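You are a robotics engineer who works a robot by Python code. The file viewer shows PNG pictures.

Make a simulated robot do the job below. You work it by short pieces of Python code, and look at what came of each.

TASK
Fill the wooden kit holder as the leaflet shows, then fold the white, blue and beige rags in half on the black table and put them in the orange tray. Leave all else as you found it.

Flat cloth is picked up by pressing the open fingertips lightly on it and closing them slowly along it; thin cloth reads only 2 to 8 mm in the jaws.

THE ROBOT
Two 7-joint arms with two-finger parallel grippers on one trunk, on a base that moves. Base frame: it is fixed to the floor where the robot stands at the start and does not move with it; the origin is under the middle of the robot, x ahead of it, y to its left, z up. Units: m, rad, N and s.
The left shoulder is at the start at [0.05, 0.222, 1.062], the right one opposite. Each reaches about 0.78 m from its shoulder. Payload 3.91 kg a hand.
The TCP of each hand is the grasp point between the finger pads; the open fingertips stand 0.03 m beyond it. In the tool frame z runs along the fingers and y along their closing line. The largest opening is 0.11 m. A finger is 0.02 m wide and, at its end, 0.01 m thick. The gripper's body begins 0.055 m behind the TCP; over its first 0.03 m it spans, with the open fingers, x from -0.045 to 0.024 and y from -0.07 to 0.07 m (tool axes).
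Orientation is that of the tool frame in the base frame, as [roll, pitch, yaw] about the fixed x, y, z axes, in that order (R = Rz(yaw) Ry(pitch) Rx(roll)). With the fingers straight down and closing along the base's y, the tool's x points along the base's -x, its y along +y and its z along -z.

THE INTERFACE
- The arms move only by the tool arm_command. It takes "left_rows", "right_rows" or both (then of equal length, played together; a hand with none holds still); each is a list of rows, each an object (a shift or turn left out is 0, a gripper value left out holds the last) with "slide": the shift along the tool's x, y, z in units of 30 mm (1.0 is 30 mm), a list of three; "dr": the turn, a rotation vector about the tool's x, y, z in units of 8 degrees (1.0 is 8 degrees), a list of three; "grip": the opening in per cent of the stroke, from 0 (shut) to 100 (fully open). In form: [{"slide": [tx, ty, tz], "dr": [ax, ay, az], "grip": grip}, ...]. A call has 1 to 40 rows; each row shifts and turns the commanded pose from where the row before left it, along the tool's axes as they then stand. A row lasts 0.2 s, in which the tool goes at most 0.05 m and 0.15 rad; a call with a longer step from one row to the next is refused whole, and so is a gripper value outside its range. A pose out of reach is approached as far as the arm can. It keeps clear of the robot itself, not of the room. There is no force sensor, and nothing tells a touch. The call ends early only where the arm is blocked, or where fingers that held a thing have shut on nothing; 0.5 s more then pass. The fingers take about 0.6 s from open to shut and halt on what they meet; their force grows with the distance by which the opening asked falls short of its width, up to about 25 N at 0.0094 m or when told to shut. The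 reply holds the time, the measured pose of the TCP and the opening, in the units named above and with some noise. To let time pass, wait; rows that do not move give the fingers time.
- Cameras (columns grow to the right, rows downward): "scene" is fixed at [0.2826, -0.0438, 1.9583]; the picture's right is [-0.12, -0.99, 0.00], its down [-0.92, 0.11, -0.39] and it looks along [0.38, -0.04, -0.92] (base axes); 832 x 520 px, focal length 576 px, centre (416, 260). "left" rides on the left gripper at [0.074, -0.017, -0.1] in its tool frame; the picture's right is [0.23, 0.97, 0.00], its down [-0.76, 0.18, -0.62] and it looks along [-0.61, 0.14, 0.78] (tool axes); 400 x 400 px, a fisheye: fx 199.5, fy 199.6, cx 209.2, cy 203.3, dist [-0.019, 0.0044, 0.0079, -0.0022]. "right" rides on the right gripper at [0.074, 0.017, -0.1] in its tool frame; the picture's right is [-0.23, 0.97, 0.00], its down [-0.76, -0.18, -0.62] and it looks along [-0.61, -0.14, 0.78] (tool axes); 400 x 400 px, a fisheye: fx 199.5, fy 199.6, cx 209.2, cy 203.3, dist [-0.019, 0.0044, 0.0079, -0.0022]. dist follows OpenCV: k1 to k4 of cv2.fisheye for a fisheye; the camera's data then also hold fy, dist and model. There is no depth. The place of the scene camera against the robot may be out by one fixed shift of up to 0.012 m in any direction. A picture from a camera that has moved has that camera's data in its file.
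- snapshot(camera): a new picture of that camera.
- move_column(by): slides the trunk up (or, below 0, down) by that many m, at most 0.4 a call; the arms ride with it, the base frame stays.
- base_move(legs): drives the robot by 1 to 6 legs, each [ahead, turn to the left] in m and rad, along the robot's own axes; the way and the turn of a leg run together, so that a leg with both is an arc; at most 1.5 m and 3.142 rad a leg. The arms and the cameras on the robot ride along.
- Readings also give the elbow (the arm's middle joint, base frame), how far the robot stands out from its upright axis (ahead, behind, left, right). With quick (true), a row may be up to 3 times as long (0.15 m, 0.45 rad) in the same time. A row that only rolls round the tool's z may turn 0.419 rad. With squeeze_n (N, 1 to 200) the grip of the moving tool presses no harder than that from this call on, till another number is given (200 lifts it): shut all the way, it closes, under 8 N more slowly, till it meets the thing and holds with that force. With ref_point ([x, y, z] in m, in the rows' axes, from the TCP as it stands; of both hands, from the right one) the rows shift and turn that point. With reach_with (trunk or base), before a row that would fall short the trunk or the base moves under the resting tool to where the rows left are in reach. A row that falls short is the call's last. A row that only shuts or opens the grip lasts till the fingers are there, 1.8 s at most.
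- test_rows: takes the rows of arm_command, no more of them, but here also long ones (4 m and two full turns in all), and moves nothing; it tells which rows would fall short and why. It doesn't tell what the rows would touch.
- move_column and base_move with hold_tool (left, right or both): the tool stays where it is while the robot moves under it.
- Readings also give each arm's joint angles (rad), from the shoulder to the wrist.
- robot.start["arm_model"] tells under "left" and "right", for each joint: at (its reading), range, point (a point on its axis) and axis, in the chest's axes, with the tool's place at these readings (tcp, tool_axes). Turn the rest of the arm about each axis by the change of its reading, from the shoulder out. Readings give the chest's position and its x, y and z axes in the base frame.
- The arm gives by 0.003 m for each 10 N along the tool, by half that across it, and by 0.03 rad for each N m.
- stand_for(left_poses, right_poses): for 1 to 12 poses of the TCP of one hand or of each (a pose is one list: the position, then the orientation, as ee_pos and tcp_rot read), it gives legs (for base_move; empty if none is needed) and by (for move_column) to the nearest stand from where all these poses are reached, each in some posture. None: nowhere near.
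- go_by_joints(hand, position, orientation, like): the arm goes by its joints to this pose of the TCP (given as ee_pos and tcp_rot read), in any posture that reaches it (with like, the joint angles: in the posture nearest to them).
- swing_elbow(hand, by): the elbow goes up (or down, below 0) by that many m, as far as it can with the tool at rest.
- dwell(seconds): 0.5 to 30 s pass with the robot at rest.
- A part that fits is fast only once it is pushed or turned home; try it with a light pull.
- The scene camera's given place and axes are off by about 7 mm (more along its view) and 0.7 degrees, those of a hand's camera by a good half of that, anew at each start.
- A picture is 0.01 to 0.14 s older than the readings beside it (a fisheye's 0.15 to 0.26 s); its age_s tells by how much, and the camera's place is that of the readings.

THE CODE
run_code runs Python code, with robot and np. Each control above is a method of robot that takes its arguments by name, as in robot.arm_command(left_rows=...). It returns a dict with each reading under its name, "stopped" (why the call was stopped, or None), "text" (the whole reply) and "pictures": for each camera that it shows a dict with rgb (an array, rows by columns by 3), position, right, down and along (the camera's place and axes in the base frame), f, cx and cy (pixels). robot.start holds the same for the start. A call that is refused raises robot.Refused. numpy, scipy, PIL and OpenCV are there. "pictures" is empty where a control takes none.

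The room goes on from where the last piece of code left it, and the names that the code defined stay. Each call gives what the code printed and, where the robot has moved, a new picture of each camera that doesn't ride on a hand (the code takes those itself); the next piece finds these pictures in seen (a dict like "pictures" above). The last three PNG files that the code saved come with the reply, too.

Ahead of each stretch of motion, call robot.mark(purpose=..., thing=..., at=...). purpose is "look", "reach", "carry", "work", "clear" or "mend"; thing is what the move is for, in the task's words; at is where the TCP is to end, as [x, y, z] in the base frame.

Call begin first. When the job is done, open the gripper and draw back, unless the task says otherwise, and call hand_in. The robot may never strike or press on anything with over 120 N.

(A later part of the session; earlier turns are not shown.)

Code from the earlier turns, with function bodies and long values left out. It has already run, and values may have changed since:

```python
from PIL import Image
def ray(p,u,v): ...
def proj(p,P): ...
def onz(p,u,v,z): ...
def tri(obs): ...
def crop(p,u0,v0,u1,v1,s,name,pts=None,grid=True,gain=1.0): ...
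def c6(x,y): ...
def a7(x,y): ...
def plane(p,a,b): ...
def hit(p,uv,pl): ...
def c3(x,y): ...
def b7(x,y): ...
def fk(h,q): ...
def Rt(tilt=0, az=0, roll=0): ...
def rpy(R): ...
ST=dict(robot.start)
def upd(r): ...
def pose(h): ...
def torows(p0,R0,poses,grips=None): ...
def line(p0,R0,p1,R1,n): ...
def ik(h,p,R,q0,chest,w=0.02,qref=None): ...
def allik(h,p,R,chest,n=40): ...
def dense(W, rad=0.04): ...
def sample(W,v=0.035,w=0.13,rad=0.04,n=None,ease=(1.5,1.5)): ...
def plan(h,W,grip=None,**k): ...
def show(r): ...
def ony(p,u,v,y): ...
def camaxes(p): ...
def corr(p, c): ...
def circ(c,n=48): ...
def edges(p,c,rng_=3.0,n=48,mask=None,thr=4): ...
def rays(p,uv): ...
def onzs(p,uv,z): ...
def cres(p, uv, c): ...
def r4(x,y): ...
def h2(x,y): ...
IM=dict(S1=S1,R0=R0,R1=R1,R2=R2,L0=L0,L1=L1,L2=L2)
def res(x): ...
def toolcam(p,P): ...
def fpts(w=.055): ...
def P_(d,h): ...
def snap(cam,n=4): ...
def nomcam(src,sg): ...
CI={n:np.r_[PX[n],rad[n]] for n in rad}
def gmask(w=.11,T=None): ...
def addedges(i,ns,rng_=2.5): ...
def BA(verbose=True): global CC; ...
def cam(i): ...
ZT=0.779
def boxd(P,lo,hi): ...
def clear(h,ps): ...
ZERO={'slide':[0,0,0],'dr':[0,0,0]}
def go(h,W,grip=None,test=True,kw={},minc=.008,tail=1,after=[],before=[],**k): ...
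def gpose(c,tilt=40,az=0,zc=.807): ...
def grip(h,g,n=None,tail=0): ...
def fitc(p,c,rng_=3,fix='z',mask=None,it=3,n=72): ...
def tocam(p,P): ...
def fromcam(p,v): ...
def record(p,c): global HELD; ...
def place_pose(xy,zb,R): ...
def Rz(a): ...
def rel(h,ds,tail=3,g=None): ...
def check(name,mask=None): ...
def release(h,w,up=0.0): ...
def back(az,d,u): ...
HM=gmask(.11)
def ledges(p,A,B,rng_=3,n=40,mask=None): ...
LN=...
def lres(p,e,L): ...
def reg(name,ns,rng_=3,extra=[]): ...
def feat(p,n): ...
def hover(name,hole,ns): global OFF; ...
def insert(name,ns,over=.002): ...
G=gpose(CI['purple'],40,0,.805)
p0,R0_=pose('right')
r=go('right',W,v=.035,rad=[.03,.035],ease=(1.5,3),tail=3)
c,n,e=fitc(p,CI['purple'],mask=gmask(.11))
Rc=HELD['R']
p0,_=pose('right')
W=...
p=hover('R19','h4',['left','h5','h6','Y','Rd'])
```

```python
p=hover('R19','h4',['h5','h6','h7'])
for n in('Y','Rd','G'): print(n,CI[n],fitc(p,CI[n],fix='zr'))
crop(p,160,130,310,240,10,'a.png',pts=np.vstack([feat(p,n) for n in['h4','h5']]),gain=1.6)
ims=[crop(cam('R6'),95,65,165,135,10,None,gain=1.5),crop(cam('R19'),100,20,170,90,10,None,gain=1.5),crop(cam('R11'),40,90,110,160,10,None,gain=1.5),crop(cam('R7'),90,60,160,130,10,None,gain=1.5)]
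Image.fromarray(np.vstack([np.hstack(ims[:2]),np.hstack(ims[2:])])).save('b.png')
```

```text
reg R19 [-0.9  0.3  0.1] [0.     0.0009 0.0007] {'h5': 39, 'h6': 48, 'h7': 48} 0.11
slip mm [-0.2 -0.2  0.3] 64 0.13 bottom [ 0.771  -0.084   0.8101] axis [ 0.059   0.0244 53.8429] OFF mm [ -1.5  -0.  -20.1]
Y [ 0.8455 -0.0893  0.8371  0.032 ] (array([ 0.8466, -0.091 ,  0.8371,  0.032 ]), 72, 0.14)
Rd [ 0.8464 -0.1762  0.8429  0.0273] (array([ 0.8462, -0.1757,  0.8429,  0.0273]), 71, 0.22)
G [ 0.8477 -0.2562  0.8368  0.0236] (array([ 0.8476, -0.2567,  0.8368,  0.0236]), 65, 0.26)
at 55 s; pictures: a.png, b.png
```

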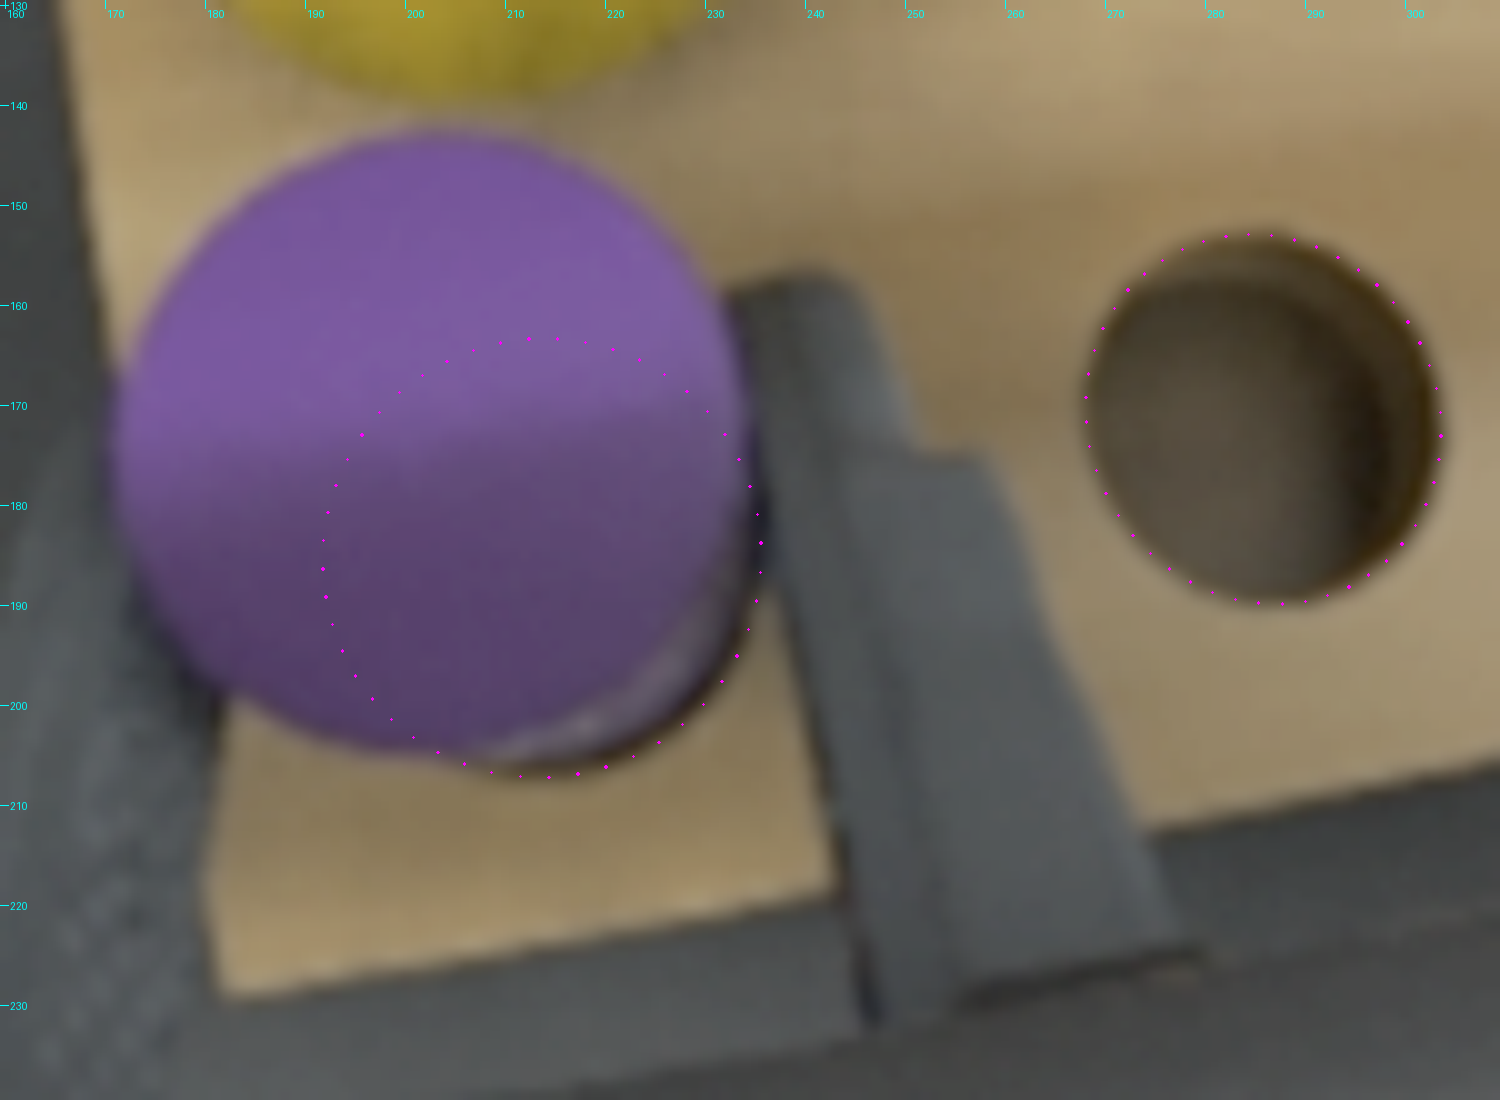

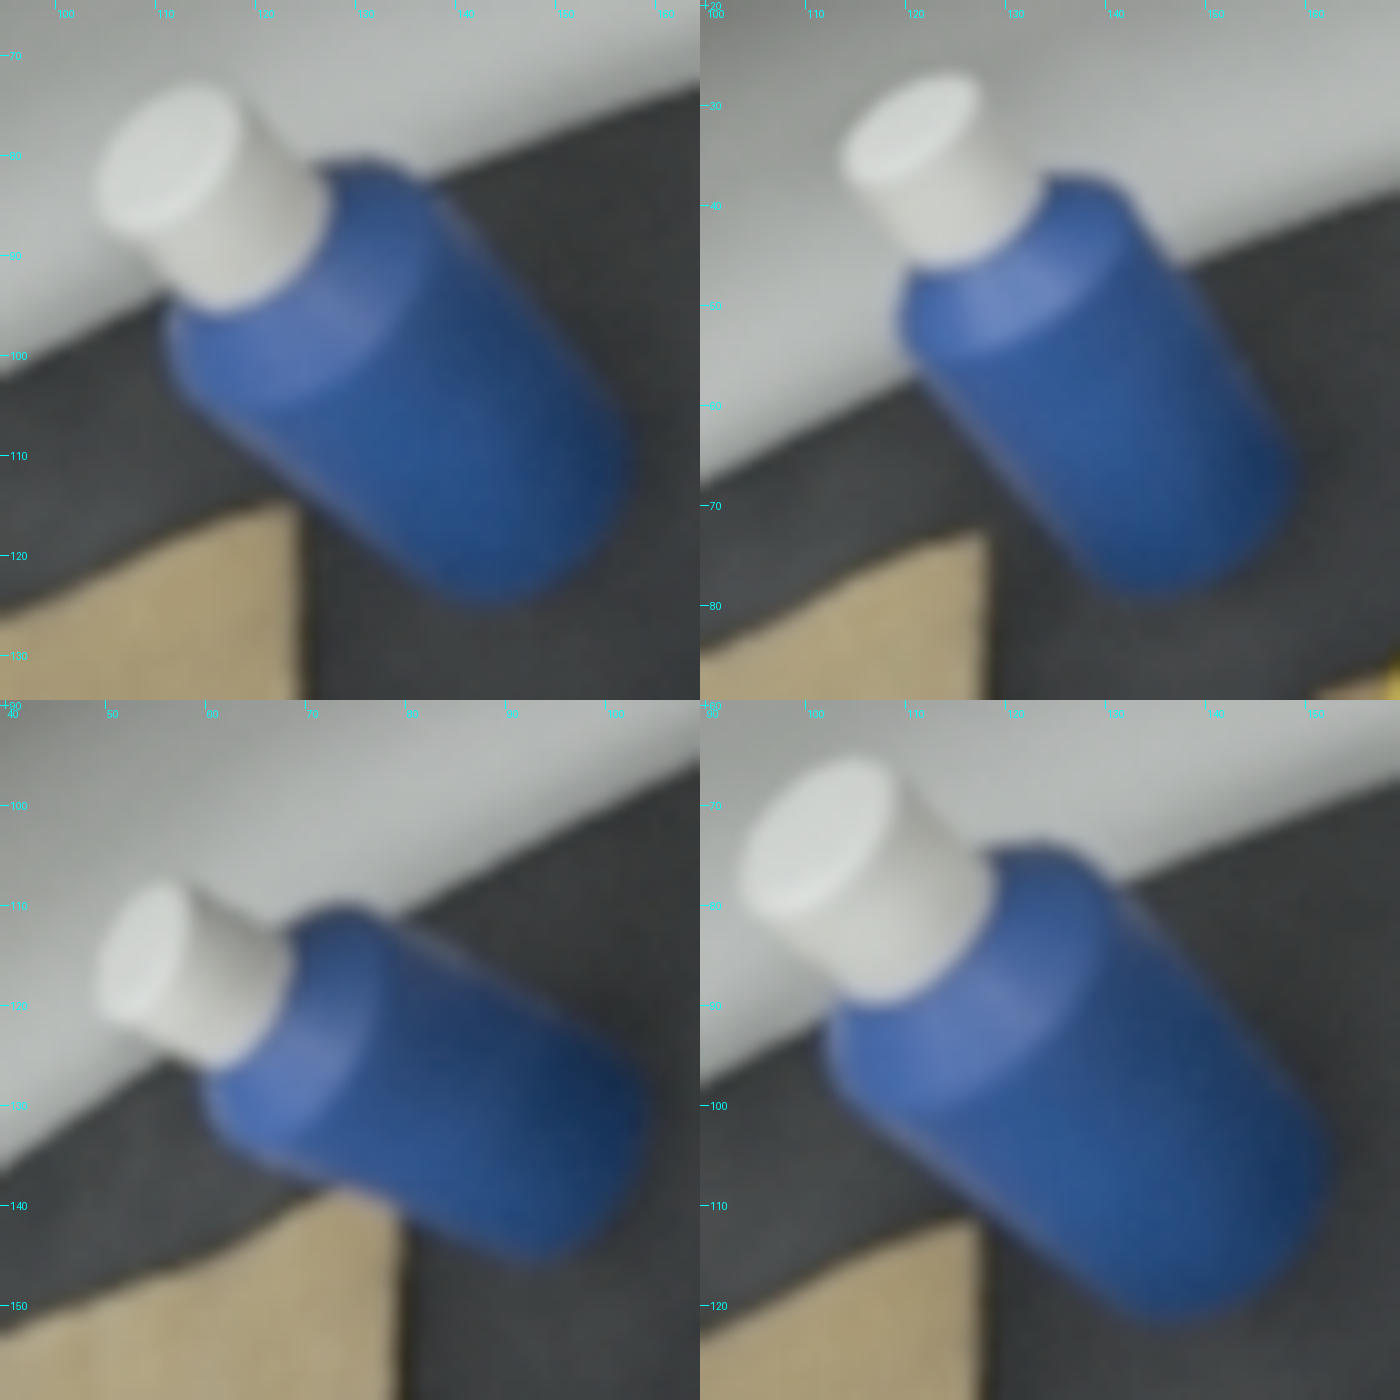

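```python
for n in('Y','Rd','G'): CI[n]=fitc(p,CI[n],fix='zr')[0]
OFF[0]=-.0013
p,c=insert('R20',['h5','h6','h7'])
cap=tri([(cam('R6'),111.3,80.5),(cam('R19'),120.5,32.3),(cam('R11'),53.7,114.8),(cam('R2'),53.3,116.5)]);print(cap)
cap=cap[0]
for i in('R6','R19','R11'):
    print(fitc(cam(i),[cap[0],cap[1],cap[2],.009],rng_=2))
q=cam('R6')
crop(q,95,65,165,135,10,'b.png',gain=1.5,pts=np.vstack([proj(q,circ([cap[0],cap[1],z,r_])) for z,r_ in((cap[2],.009),(ZT,.0165),(.830,.0165))]))
```

```text
stopped None t 56.9 moved mm [ -0.9  -0.2 -19.3] asked [ -1.3  -0.  -22.1] rot [-3.135, -0.705, -0.004] w 0.0403
reg R20 [-0.8  0.2 -0.5] [0.     0.0014 0.0011] {'h5': 48, 'h6': 48, 'h7': 32} 0.16
slip mm [-0.1 -0.1  0.3] 65 0.1 bottom [ 0.7706 -0.0842  0.7903] top [ 0.7703 -0.0844  0.8445  0.0204]
(array([ 0.9567, -0.0197,  0.8603]), [0.0004, 0.0003, 0.0007, 0.0009])
(array([ 0.9568, -0.0191,  0.8603,  0.0087]), 72, 0.29)
(array([ 0.9572, -0.0196,  0.8603,  0.009 ]), 72, 0.22)
(array([ 0.9565, -0.0189,  0.8603,  0.0087]), 72, 0.35)
at 57 s; pictures: scene, a.png, b.png
```

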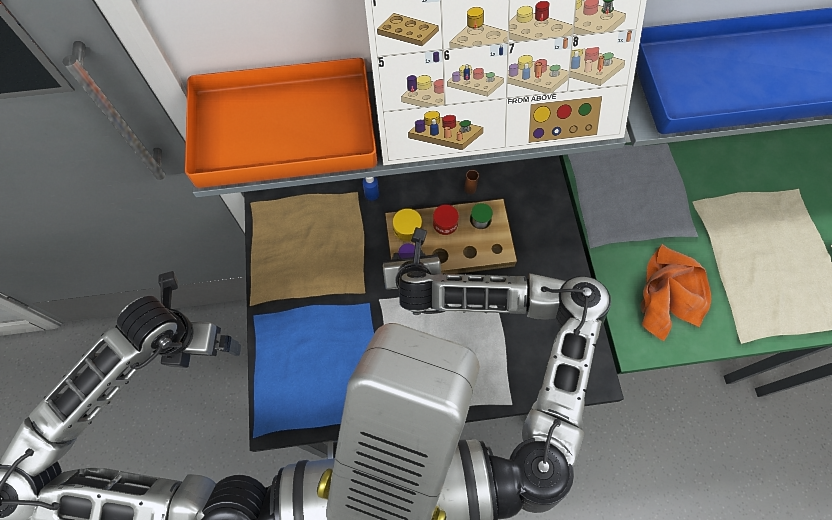

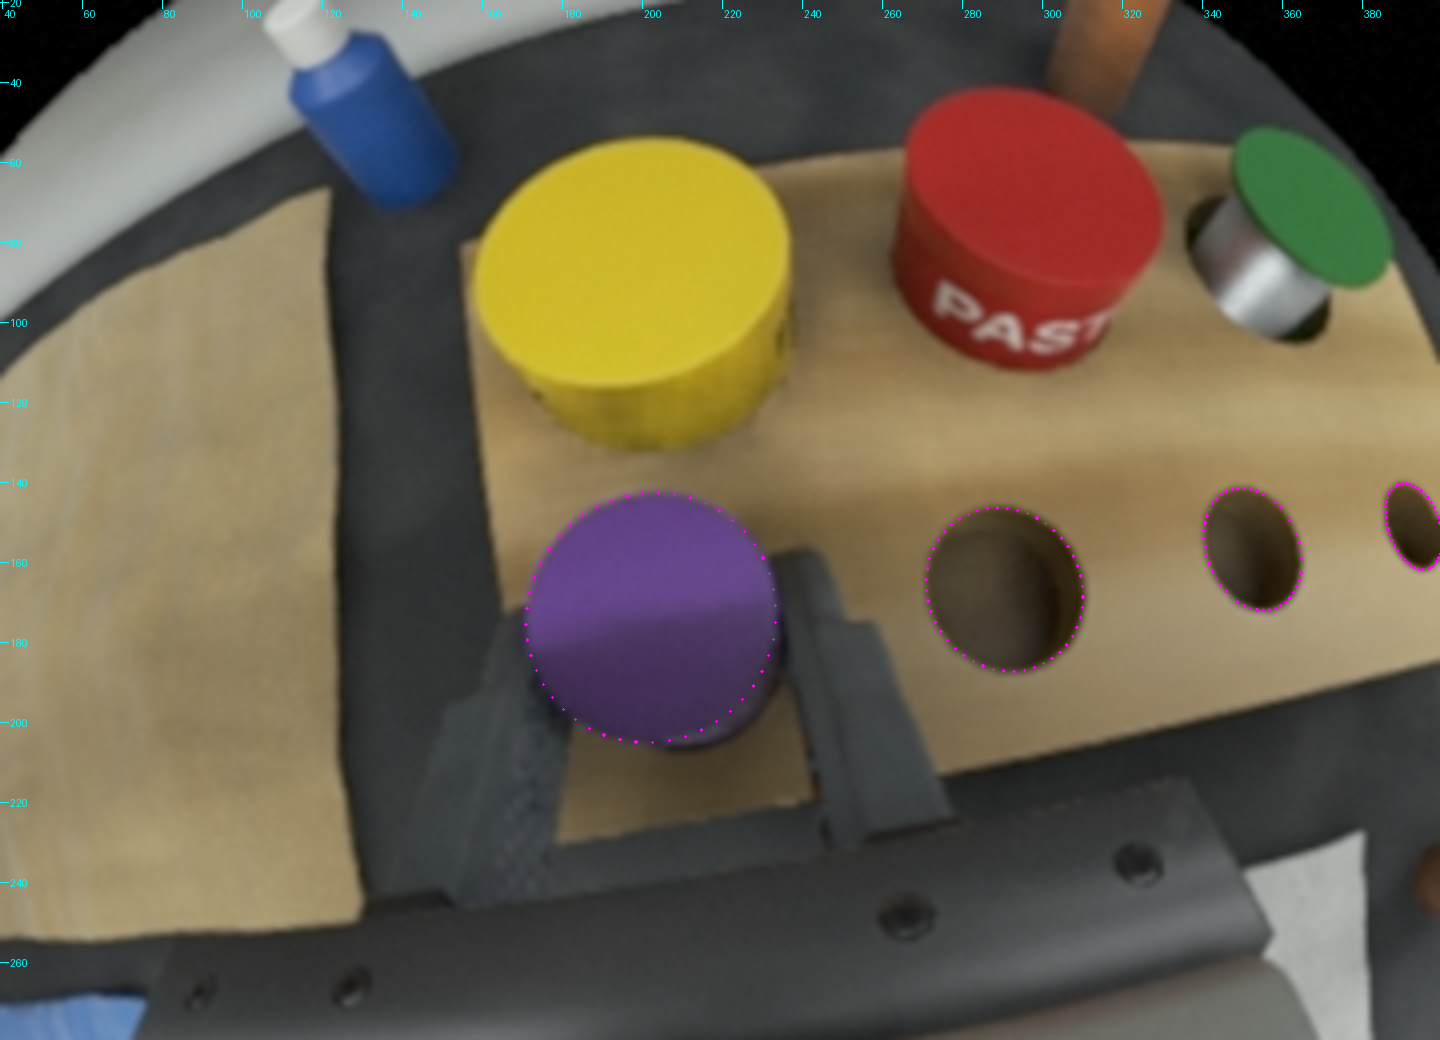

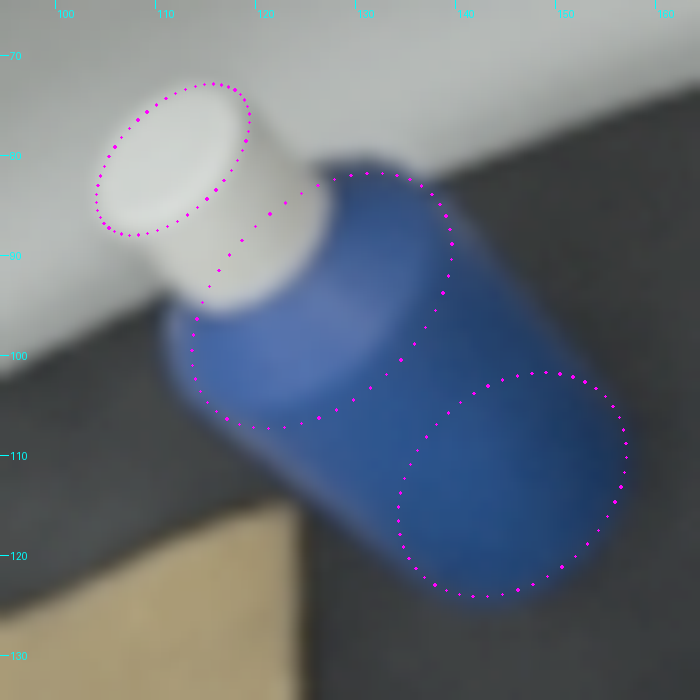

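```python
CI['P']=c.copy();CI['cap']=np.array([.9568,-.0193,.8603,.0088])
robot.mark(purpose='clear',thing='purple can',at=(pose('right')[0]+[0,0,.05]).tolist())
release('right',.053,.002)
az=10;G=gpose(CI['cap'],40,az,.815);p0,R0_=pose('right')
W=[(p0+[-.005,0,.056],R0_),([.86,-.034,.893],G[1]),(G[0]+back(az,.025,.02),G[1]),G]
robot.mark(purpose='reach',thing='blue bottle',at=G[0].tolist())
r=go('right',W,v=.03,rad=[.025,.03,.02],ease=(1.5,3),tail=3)
IM['R21']=snap('right',3);p=cam('R21')
c,n,e=fitc(p,CI['cap'],mask=gmask(.053));print(c,n,e,CI['cap'])
crop(p,100,100,320,260,6,'a.png',pts=np.vstack([proj(p,circ(c)),proj(p,circ([c[0],c[1],.835,.0168]))]),gain=1.3)
```

```text
released t 57.6 0.0534 [0.7552, -0.0845, 0.8455] [3.138, -0.696, 0.002]
rows 11 clearance {'cam': 0.033, 'wrist': 0.022}
stopped None t 60.5 pos [ 0.9411 -0.0215  0.8443] err mm [-0.5  0.5  0.5] rot err [-0.    -0.005 -0.001] w 0.0534 q [ 1.42  0.06 -1.53  0.8  -2.15  0.92  0.74] el [0.595, -0.221, 1.016] chest z 1.0602
[ 0.9579 -0.0204  0.8603  0.0088] 72 0.11 [ 0.9568 -0.0193  0.8603  0.0088]
at 61 s; pictures: scene, a.png
```

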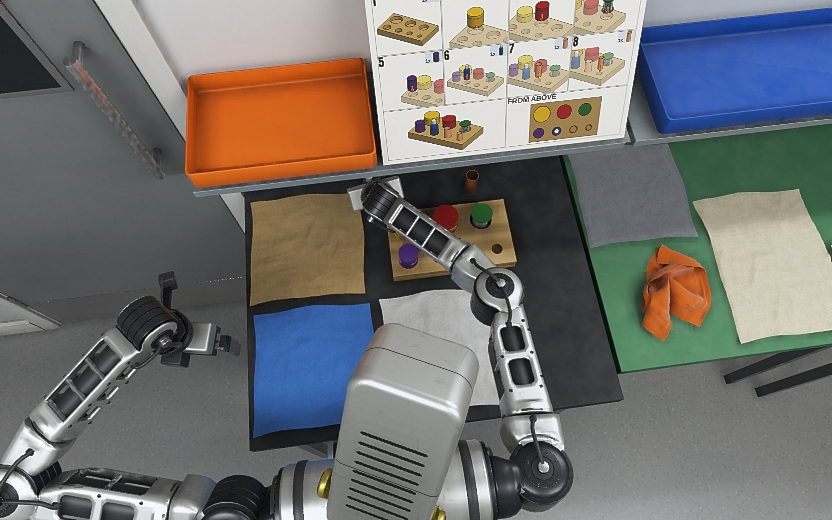

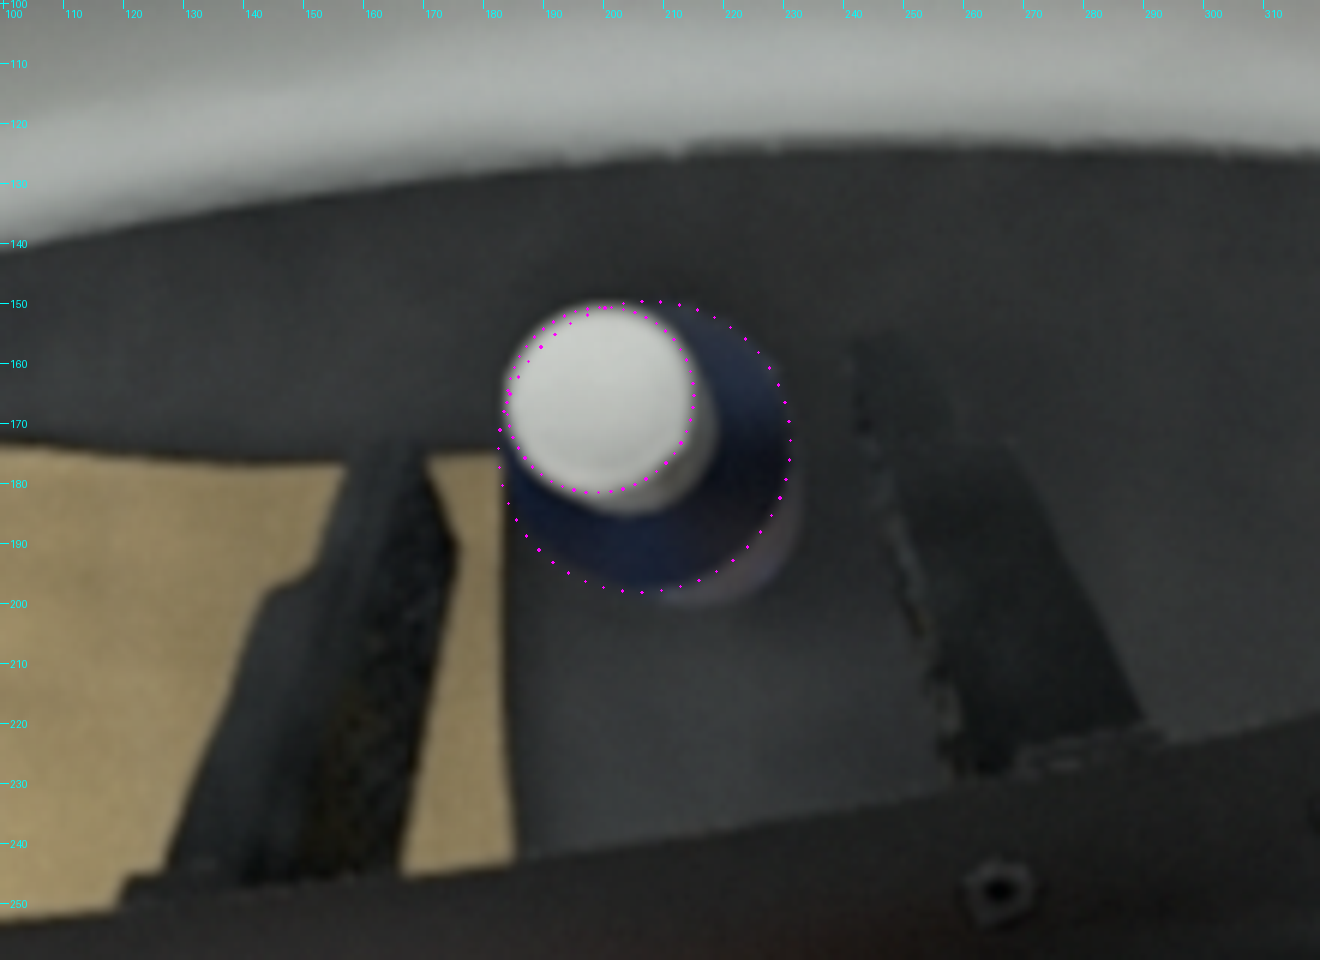

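```python
def centre_grip(c,az,n,tilt=40):
    p0,R=pose('right');d=gpose(c,tilt,az)[0]-p0;d[2]=0
    rows=[{'slide':(R.T@d/.03).tolist()}] if np.linalg.norm(d)>.0012 else []
    r=upd(robot.arm_command(right_rows=rows+[{'grip':0},dict(ZERO)],squeeze_n=n));print('grip',r['stopped'],r['clock'],r['right_width'],d*1e3)
centre_grip(c,az,8)
IM['R22']=snap('right',4);p=cam('R22')
c,n,e=fitc(p,c,mask=gmask(.11));print(c,n,e);record(p,c)
crop(p,150,130,260,220,8,'b.png',pts=np.vstack([proj(p,circ(c)),proj(p,circ([c[0],c[1],.835,.0168])),proj(p,circ([c[0],c[1],ZT,.0168]))]),gain=1.8)
Rc=HELD['R'];p0,_=pose('right');R1_=Rz(-az)@Rc
W=[(p0+[-.004,0,.022],Rc),place_pose((.865,-.022),.848,Rc),place_pose((.80,-.085),.864,Rz(-az/2)@Rc),place_pose(CI['h5'][:2]+[.0008,-.0004],.864,R1_),place_pose(CI['h5'][:2]+[.0008,-.0004],.812,R1_)]
robot.mark(purpose='carry',thing='blue bottle',at=place_pose(CI['h5'],.79,R1_)[0].tolist())
assert .03<ST['right_width']<.036
go('right',W,v=.028,tail=3,rad=[.015,.04,.04,.02],ease=(1.5,2.5))
p=hover('R23','h5',['h6','h7','Y','Rd','G'])
```

```text
grip None 62.6 0.0328 [ 1.6786 -1.5475  0.    ]
[ 0.9581 -0.0205  0.8603  0.0088] 72 0.12
rows 14 clearance {'cam': 0.007, 'wrist': 0.01}
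NOT MOVED
reg R23 [0. 0. 0.] [0. 0. 0.] {} 0.0
slip mm [-0.  0.  0.] 72 0.11 bottom [ 0.9581 -0.0205  0.779 ] axis [ 0.   0.  81.3] OFF mm [-187.8 -133.4   11. ]
at 63 s; pictures: scene, b.png, a.png
```

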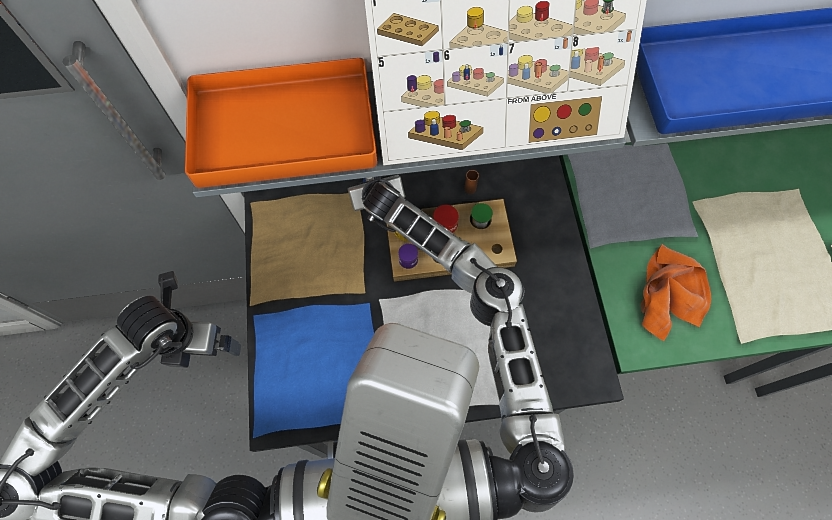

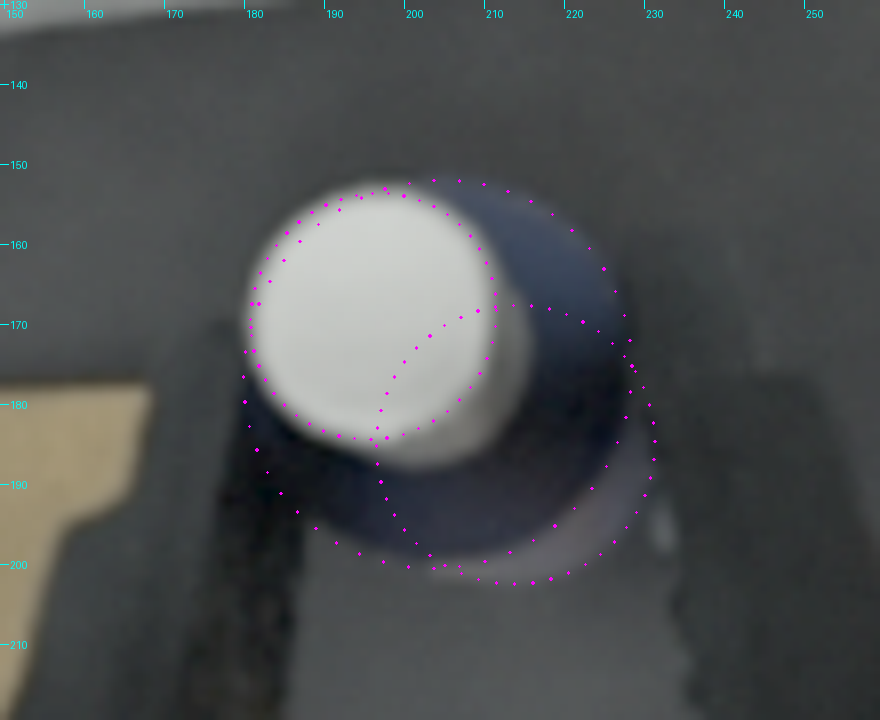

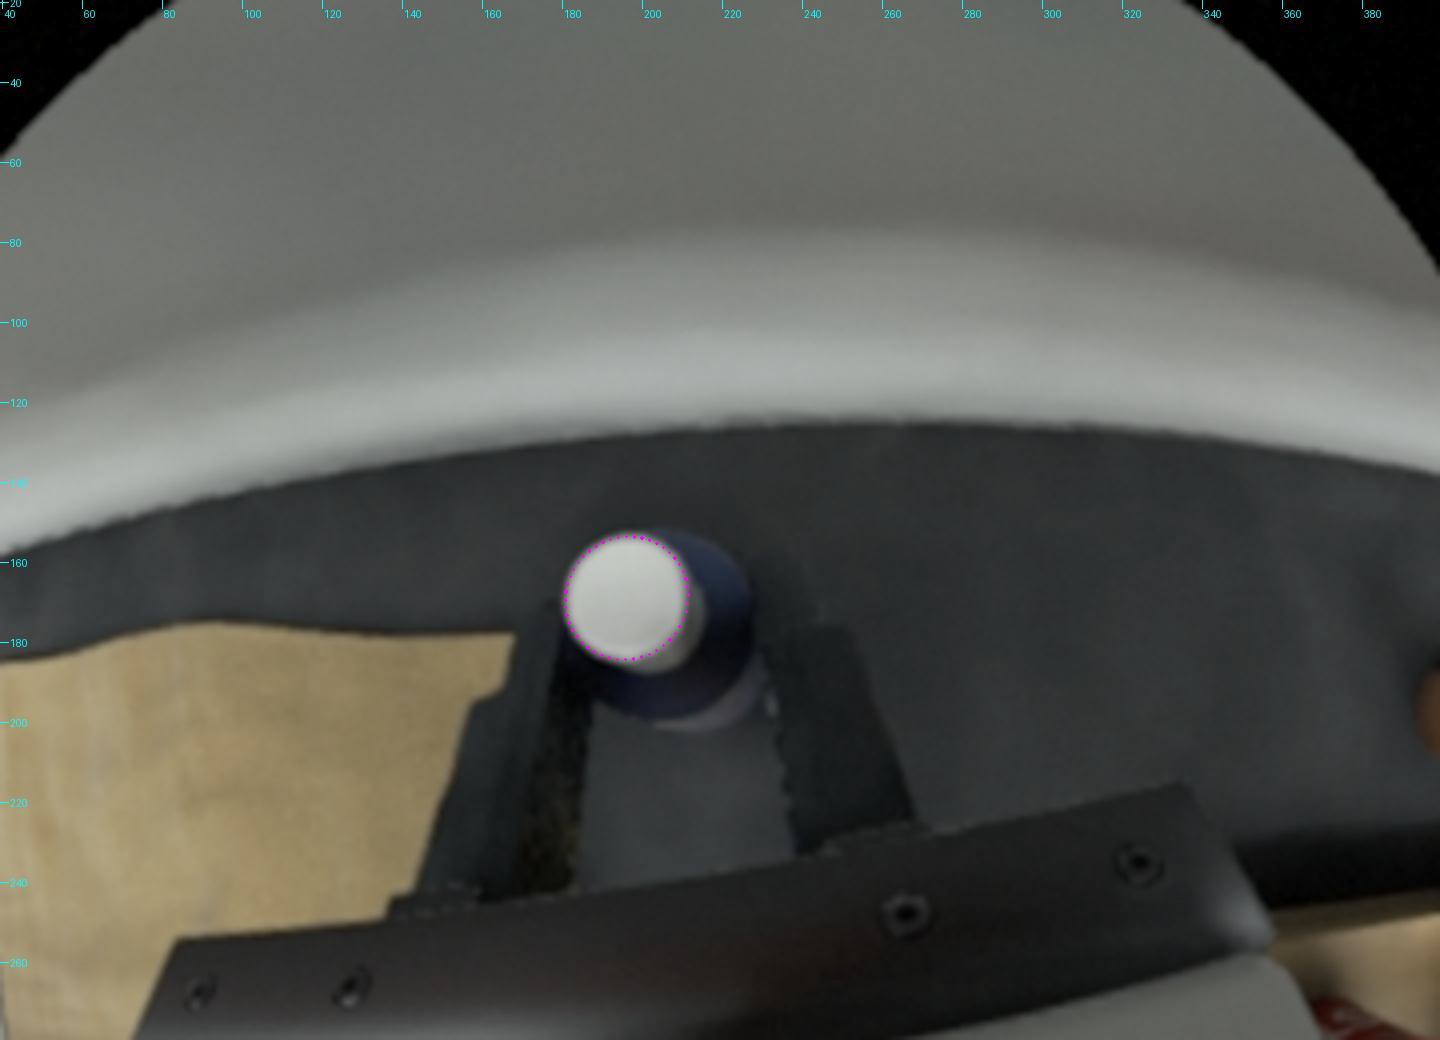

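```python
W=[(p0+[-.004,0,.022],Rc),place_pose((.86,-.016),.832,Rc),place_pose((.785,-.03),.86,Rz(-az/2)@Rc),place_pose(CI['h5'][:2]+[.0008,-.0004],.862,R1_),place_pose(CI['h5'][:2]+[.0008,-.0004],.812,R1_)]
r=go('right',W,v=.028,tail=3,rad=[.015,.04,.03,.02],ease=(1.5,2.5))
if r: p=hover('R23','h5',['h6','h7','Y','Rd','G'])
```

```text
rows 15 clearance {'cam': 0.017, 'wrist': 0.017}
stopped None t 66.3 pos [ 0.7564 -0.1553  0.8774] err mm [ 0.8 -0.7  0.1] rot err [-0.     0.003  0.007] w 0.0328 q [ 1.46  0.8  -1.57  2.03 -2.36  1.33  1.33] el [0.521, -0.421, 1.036] chest z 1.0609
reg R23 [-0.2  0.7 -0.9] [-0.0002  0.0038  0.0036] {'h6': 40, 'h7': 48, 'Y': 48, 'Rd': 48, 'G': 39} 0.14
slip mm [-0.3 -0.4  1.1] 72 0.11 bottom [ 0.7712 -0.1551  0.8109] axis [ 0.4112  0.3699 81.2981] OFF mm [ -0.9   1.3 -20.9]
at 66 s; pictures: scene, a.png
```

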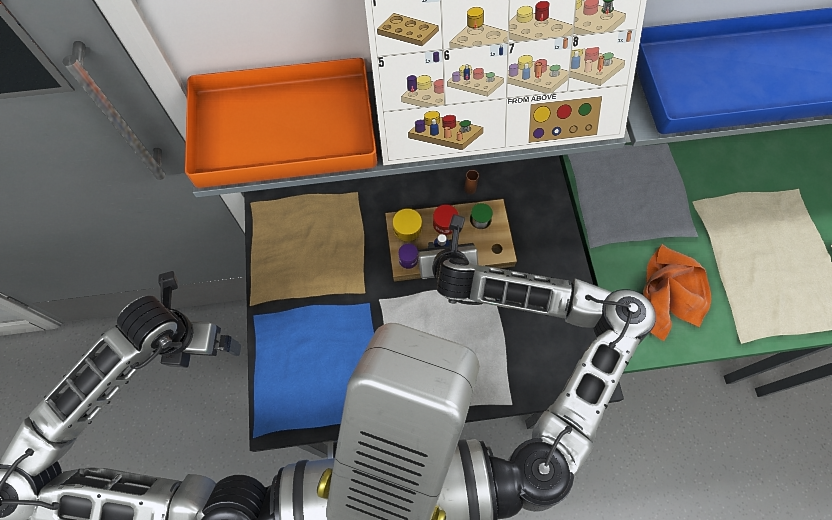

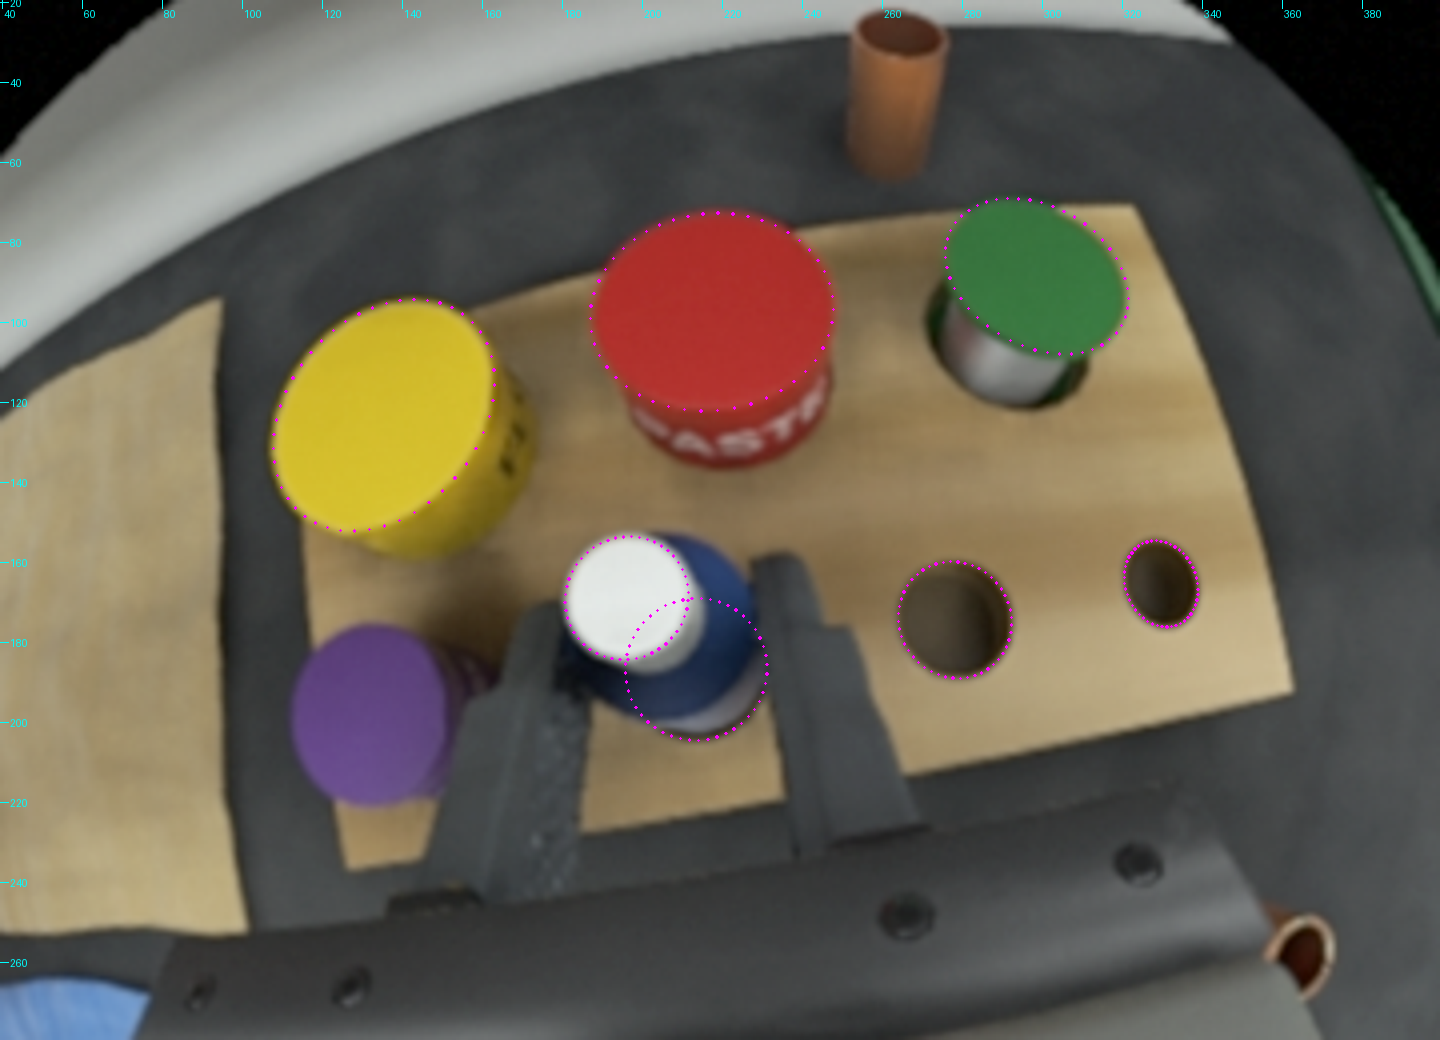

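```python
def zoom(p,hole,rb,name='b.png'):
    b=fromcam(p,HELD['bot'])
    ims=[crop(p,175,140,255,220,9,None,gain=1.7),crop(p,175,140,255,220,9,None,gain=1.7,pts=np.vstack([proj(p,circ(CI[hole],24)),proj(p,circ([*b,rb],72))]))]
    Image.fromarray(np.hstack(ims)).save(name)
zoom(p,'h5',.0168)
p2=hover('R23','h5',['h6','h7'])
p=hover('R23','h5',['h6','h7','Y','Rd','G','P'])
```

```text
reg R23 [-0.7 -0.1 -0.6] [-0.0002  0.0002  0.0002] {'h6': 40, 'h7': 48} 0.12
slip mm [-0.3 -0.4  1.1] 72 0.11 bottom [ 0.7708 -0.1551  0.8113] axis [ 0.3223  0.091  81.2993] OFF mm [ -0.5   1.2 -21.3]
reg R23 [-0.1  0.6 -0.9] [-0.0002  0.0036  0.0037] {'h6': 40, 'h7': 48, 'Y': 48, 'Rd': 48, 'G': 39, 'P': 33} 0.13
slip mm [-0.3 -0.4  1.1] 72 0.12 bottom [ 0.7712 -0.1552  0.8109] axis [ 0.413   0.3576 81.2982] OFF mm [ -0.9   1.3 -20.9]
at 66 s; pictures: b.png, a.png
```

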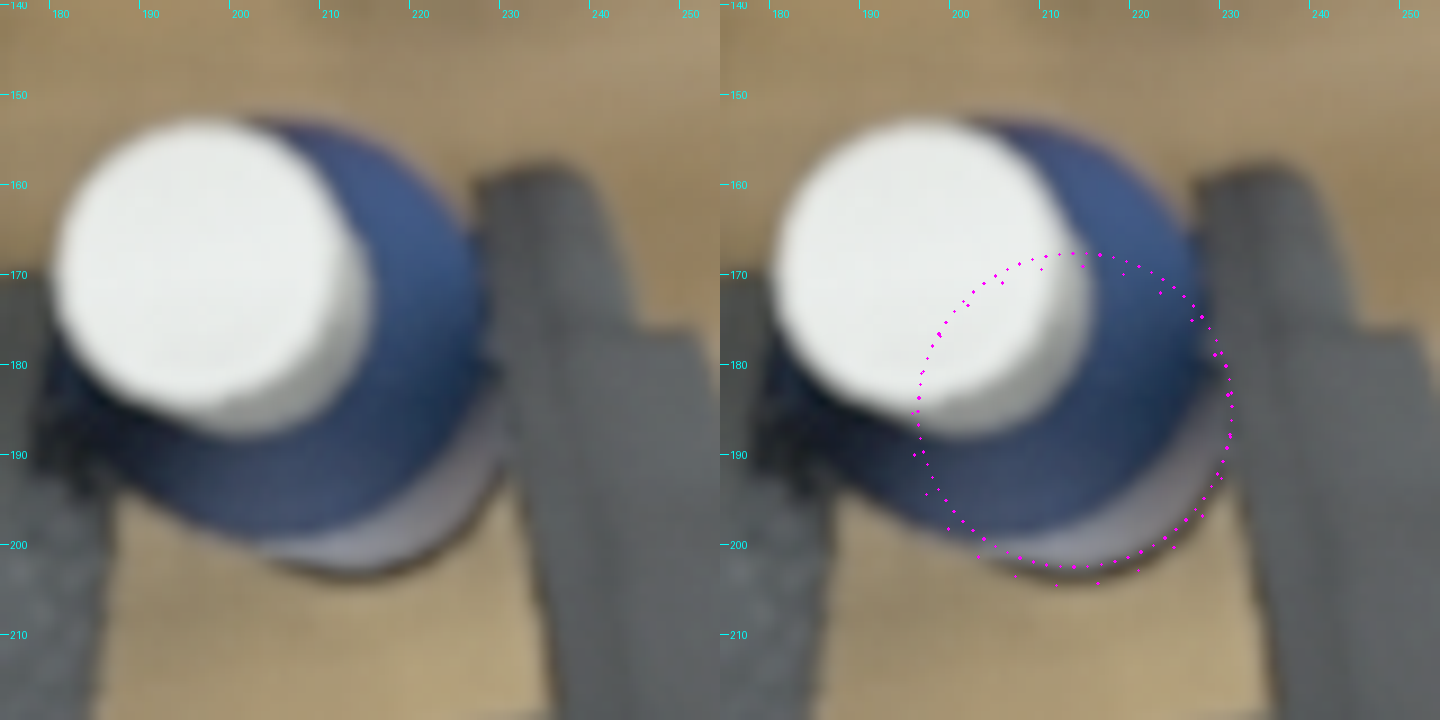

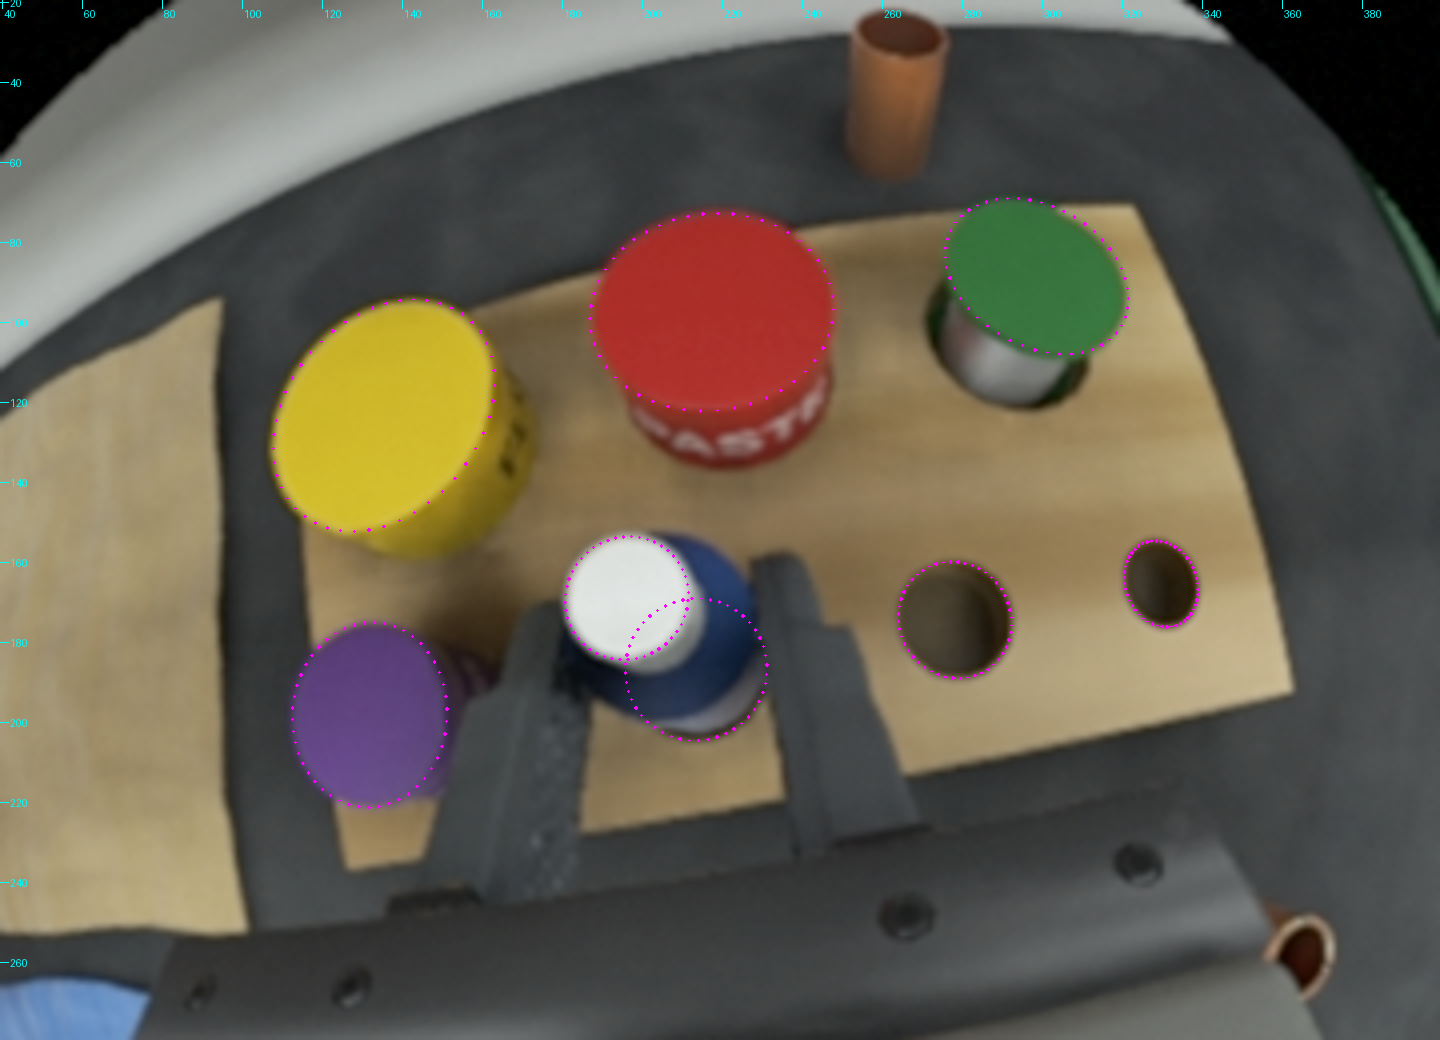

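```python
OFF[:2]=[-.0009,.0014];HELD['rng']=3
p,c=insert('R24',['h6','h7','Y','Rd','G'])
```

```text
stopped None t 68.0 moved mm [ -0.5   1.6 -21. ] asked [ -0.9   1.4 -22.9] rot [3.14, -0.707, 0.003] w 0.0328
reg R24 [-0.1  0.9 -1. ] [-0.0003  0.0051  0.0035] {'h6': 48, 'h7': 48, 'Y': 48, 'Rd': 48, 'G': 38} 0.17
slip mm [-0.3 -0.4  1. ] 71 0.17 bottom [ 0.7711 -0.1536  0.7899] top [ 0.7708 -0.1535  0.8722  0.0088]
at 68 s; pictures: scene, a.png
```

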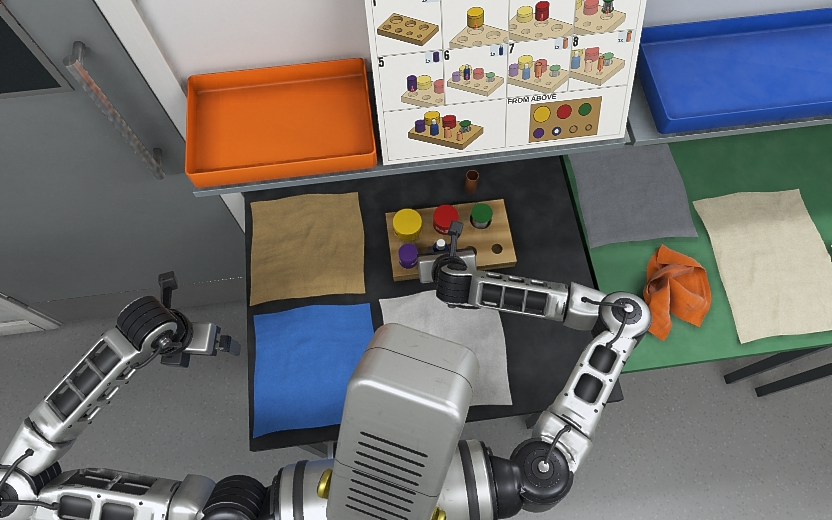

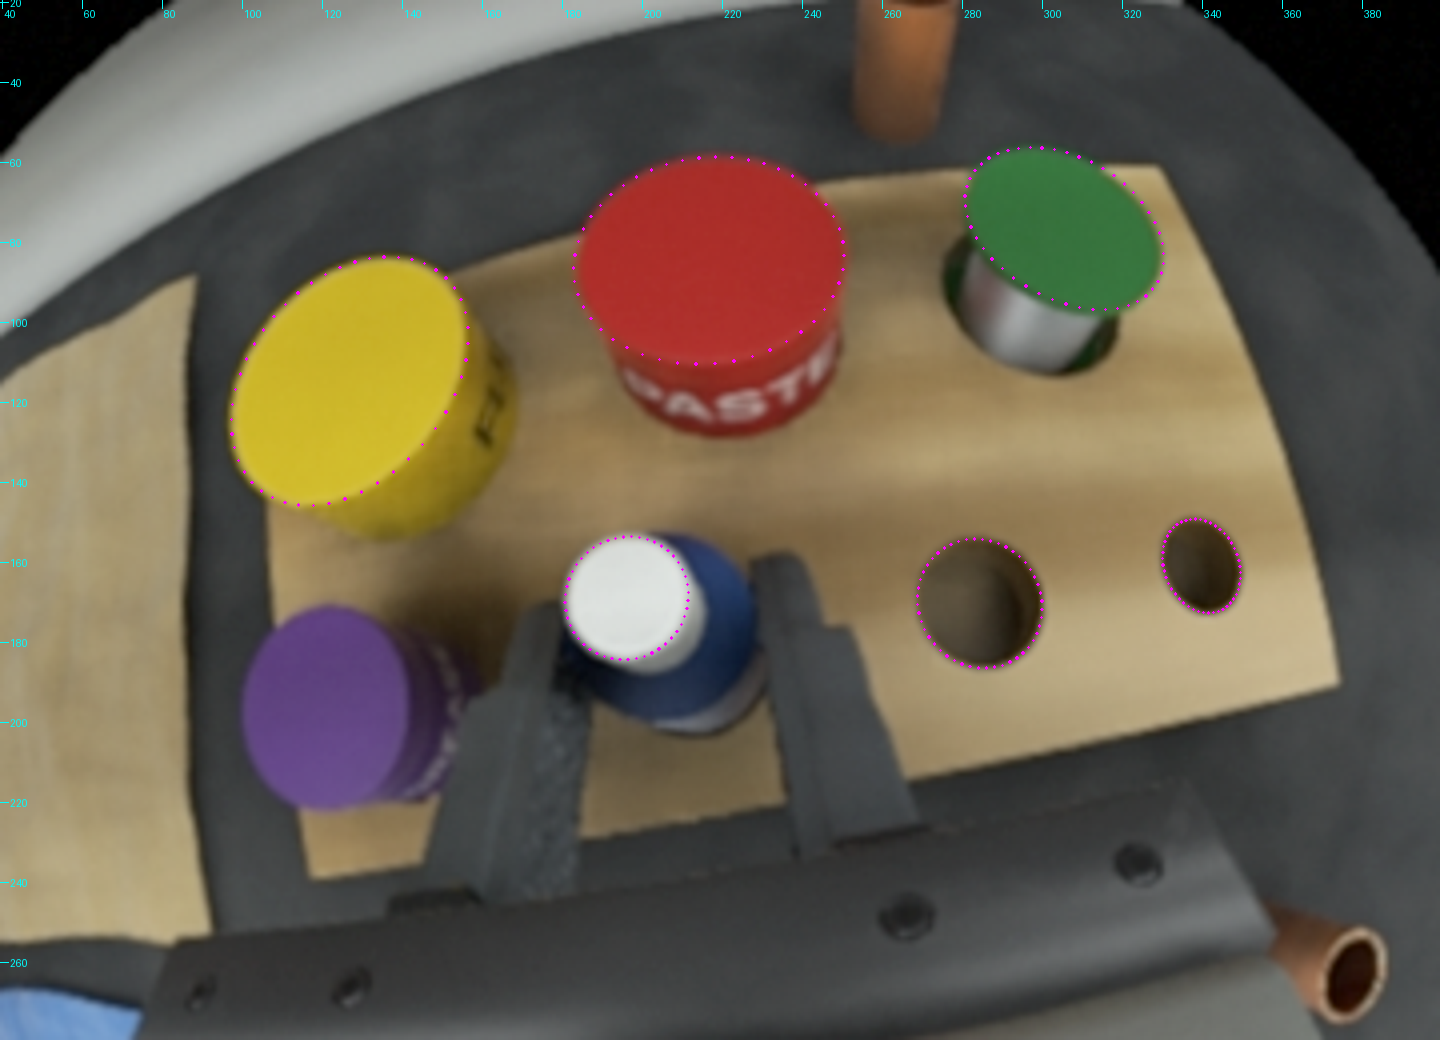

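```python
robot.mark(purpose='clear',thing='blue bottle',at=(pose('right')[0]+[-.01,0,.06]).tolist())
release('right',.044,.002)
az=25;G=gpose(CI['pipeB'],40,az,.814);p0,R0_=pose('right')
W=[(p0+[-.02,0,.064],R0_),([.78,-.245,.912],Rt(40,12,180)),([.865,-.28,.888],G[1]),(G[0]+back(az,.022,.022),G[1]),G]
robot.mark(purpose='reach',thing='wide copper pipe',at=G[0].tolist())
r=go('right',W,v=.03,rad=[.02,.04,.03,.02],ease=(1.5,3),tail=3)
IM['R25']=snap('right',3);p=cam('R25')
c,n,e=fitc(p,CI['pipeB'],mask=gmask(.044),rng_=2.5);print(c,n,e,CI['pipeB'])
crop(p,150,130,260,220,9,'a.png',pts=np.vstack([proj(p,circ(c))]),gain=1.8)
```

```text
released t 68.7 0.0438 [0.7557, -0.1538, 0.8564] [3.142, -0.698, 0.002]
rows 14 clearance {'cam': 0.024, 'wrist': 0.02}
stopped None t 72.2 pos [ 0.9295 -0.2573  0.8427] err mm [-0.6 -0.1 -0.1] rot err [-0.002 -0.005  0.002] w 0.0438 q [ 1.37  0.66 -1.45  1.02 -1.63  0.78 -0.12] el [0.542, -0.389, 1.015] chest z 1.0632
[ 0.9444 -0.2515  0.8348  0.0126] 72 0.06 [ 0.9441 -0.2507  0.8348  0.0118]
at 72 s; pictures: scene, a.png
```

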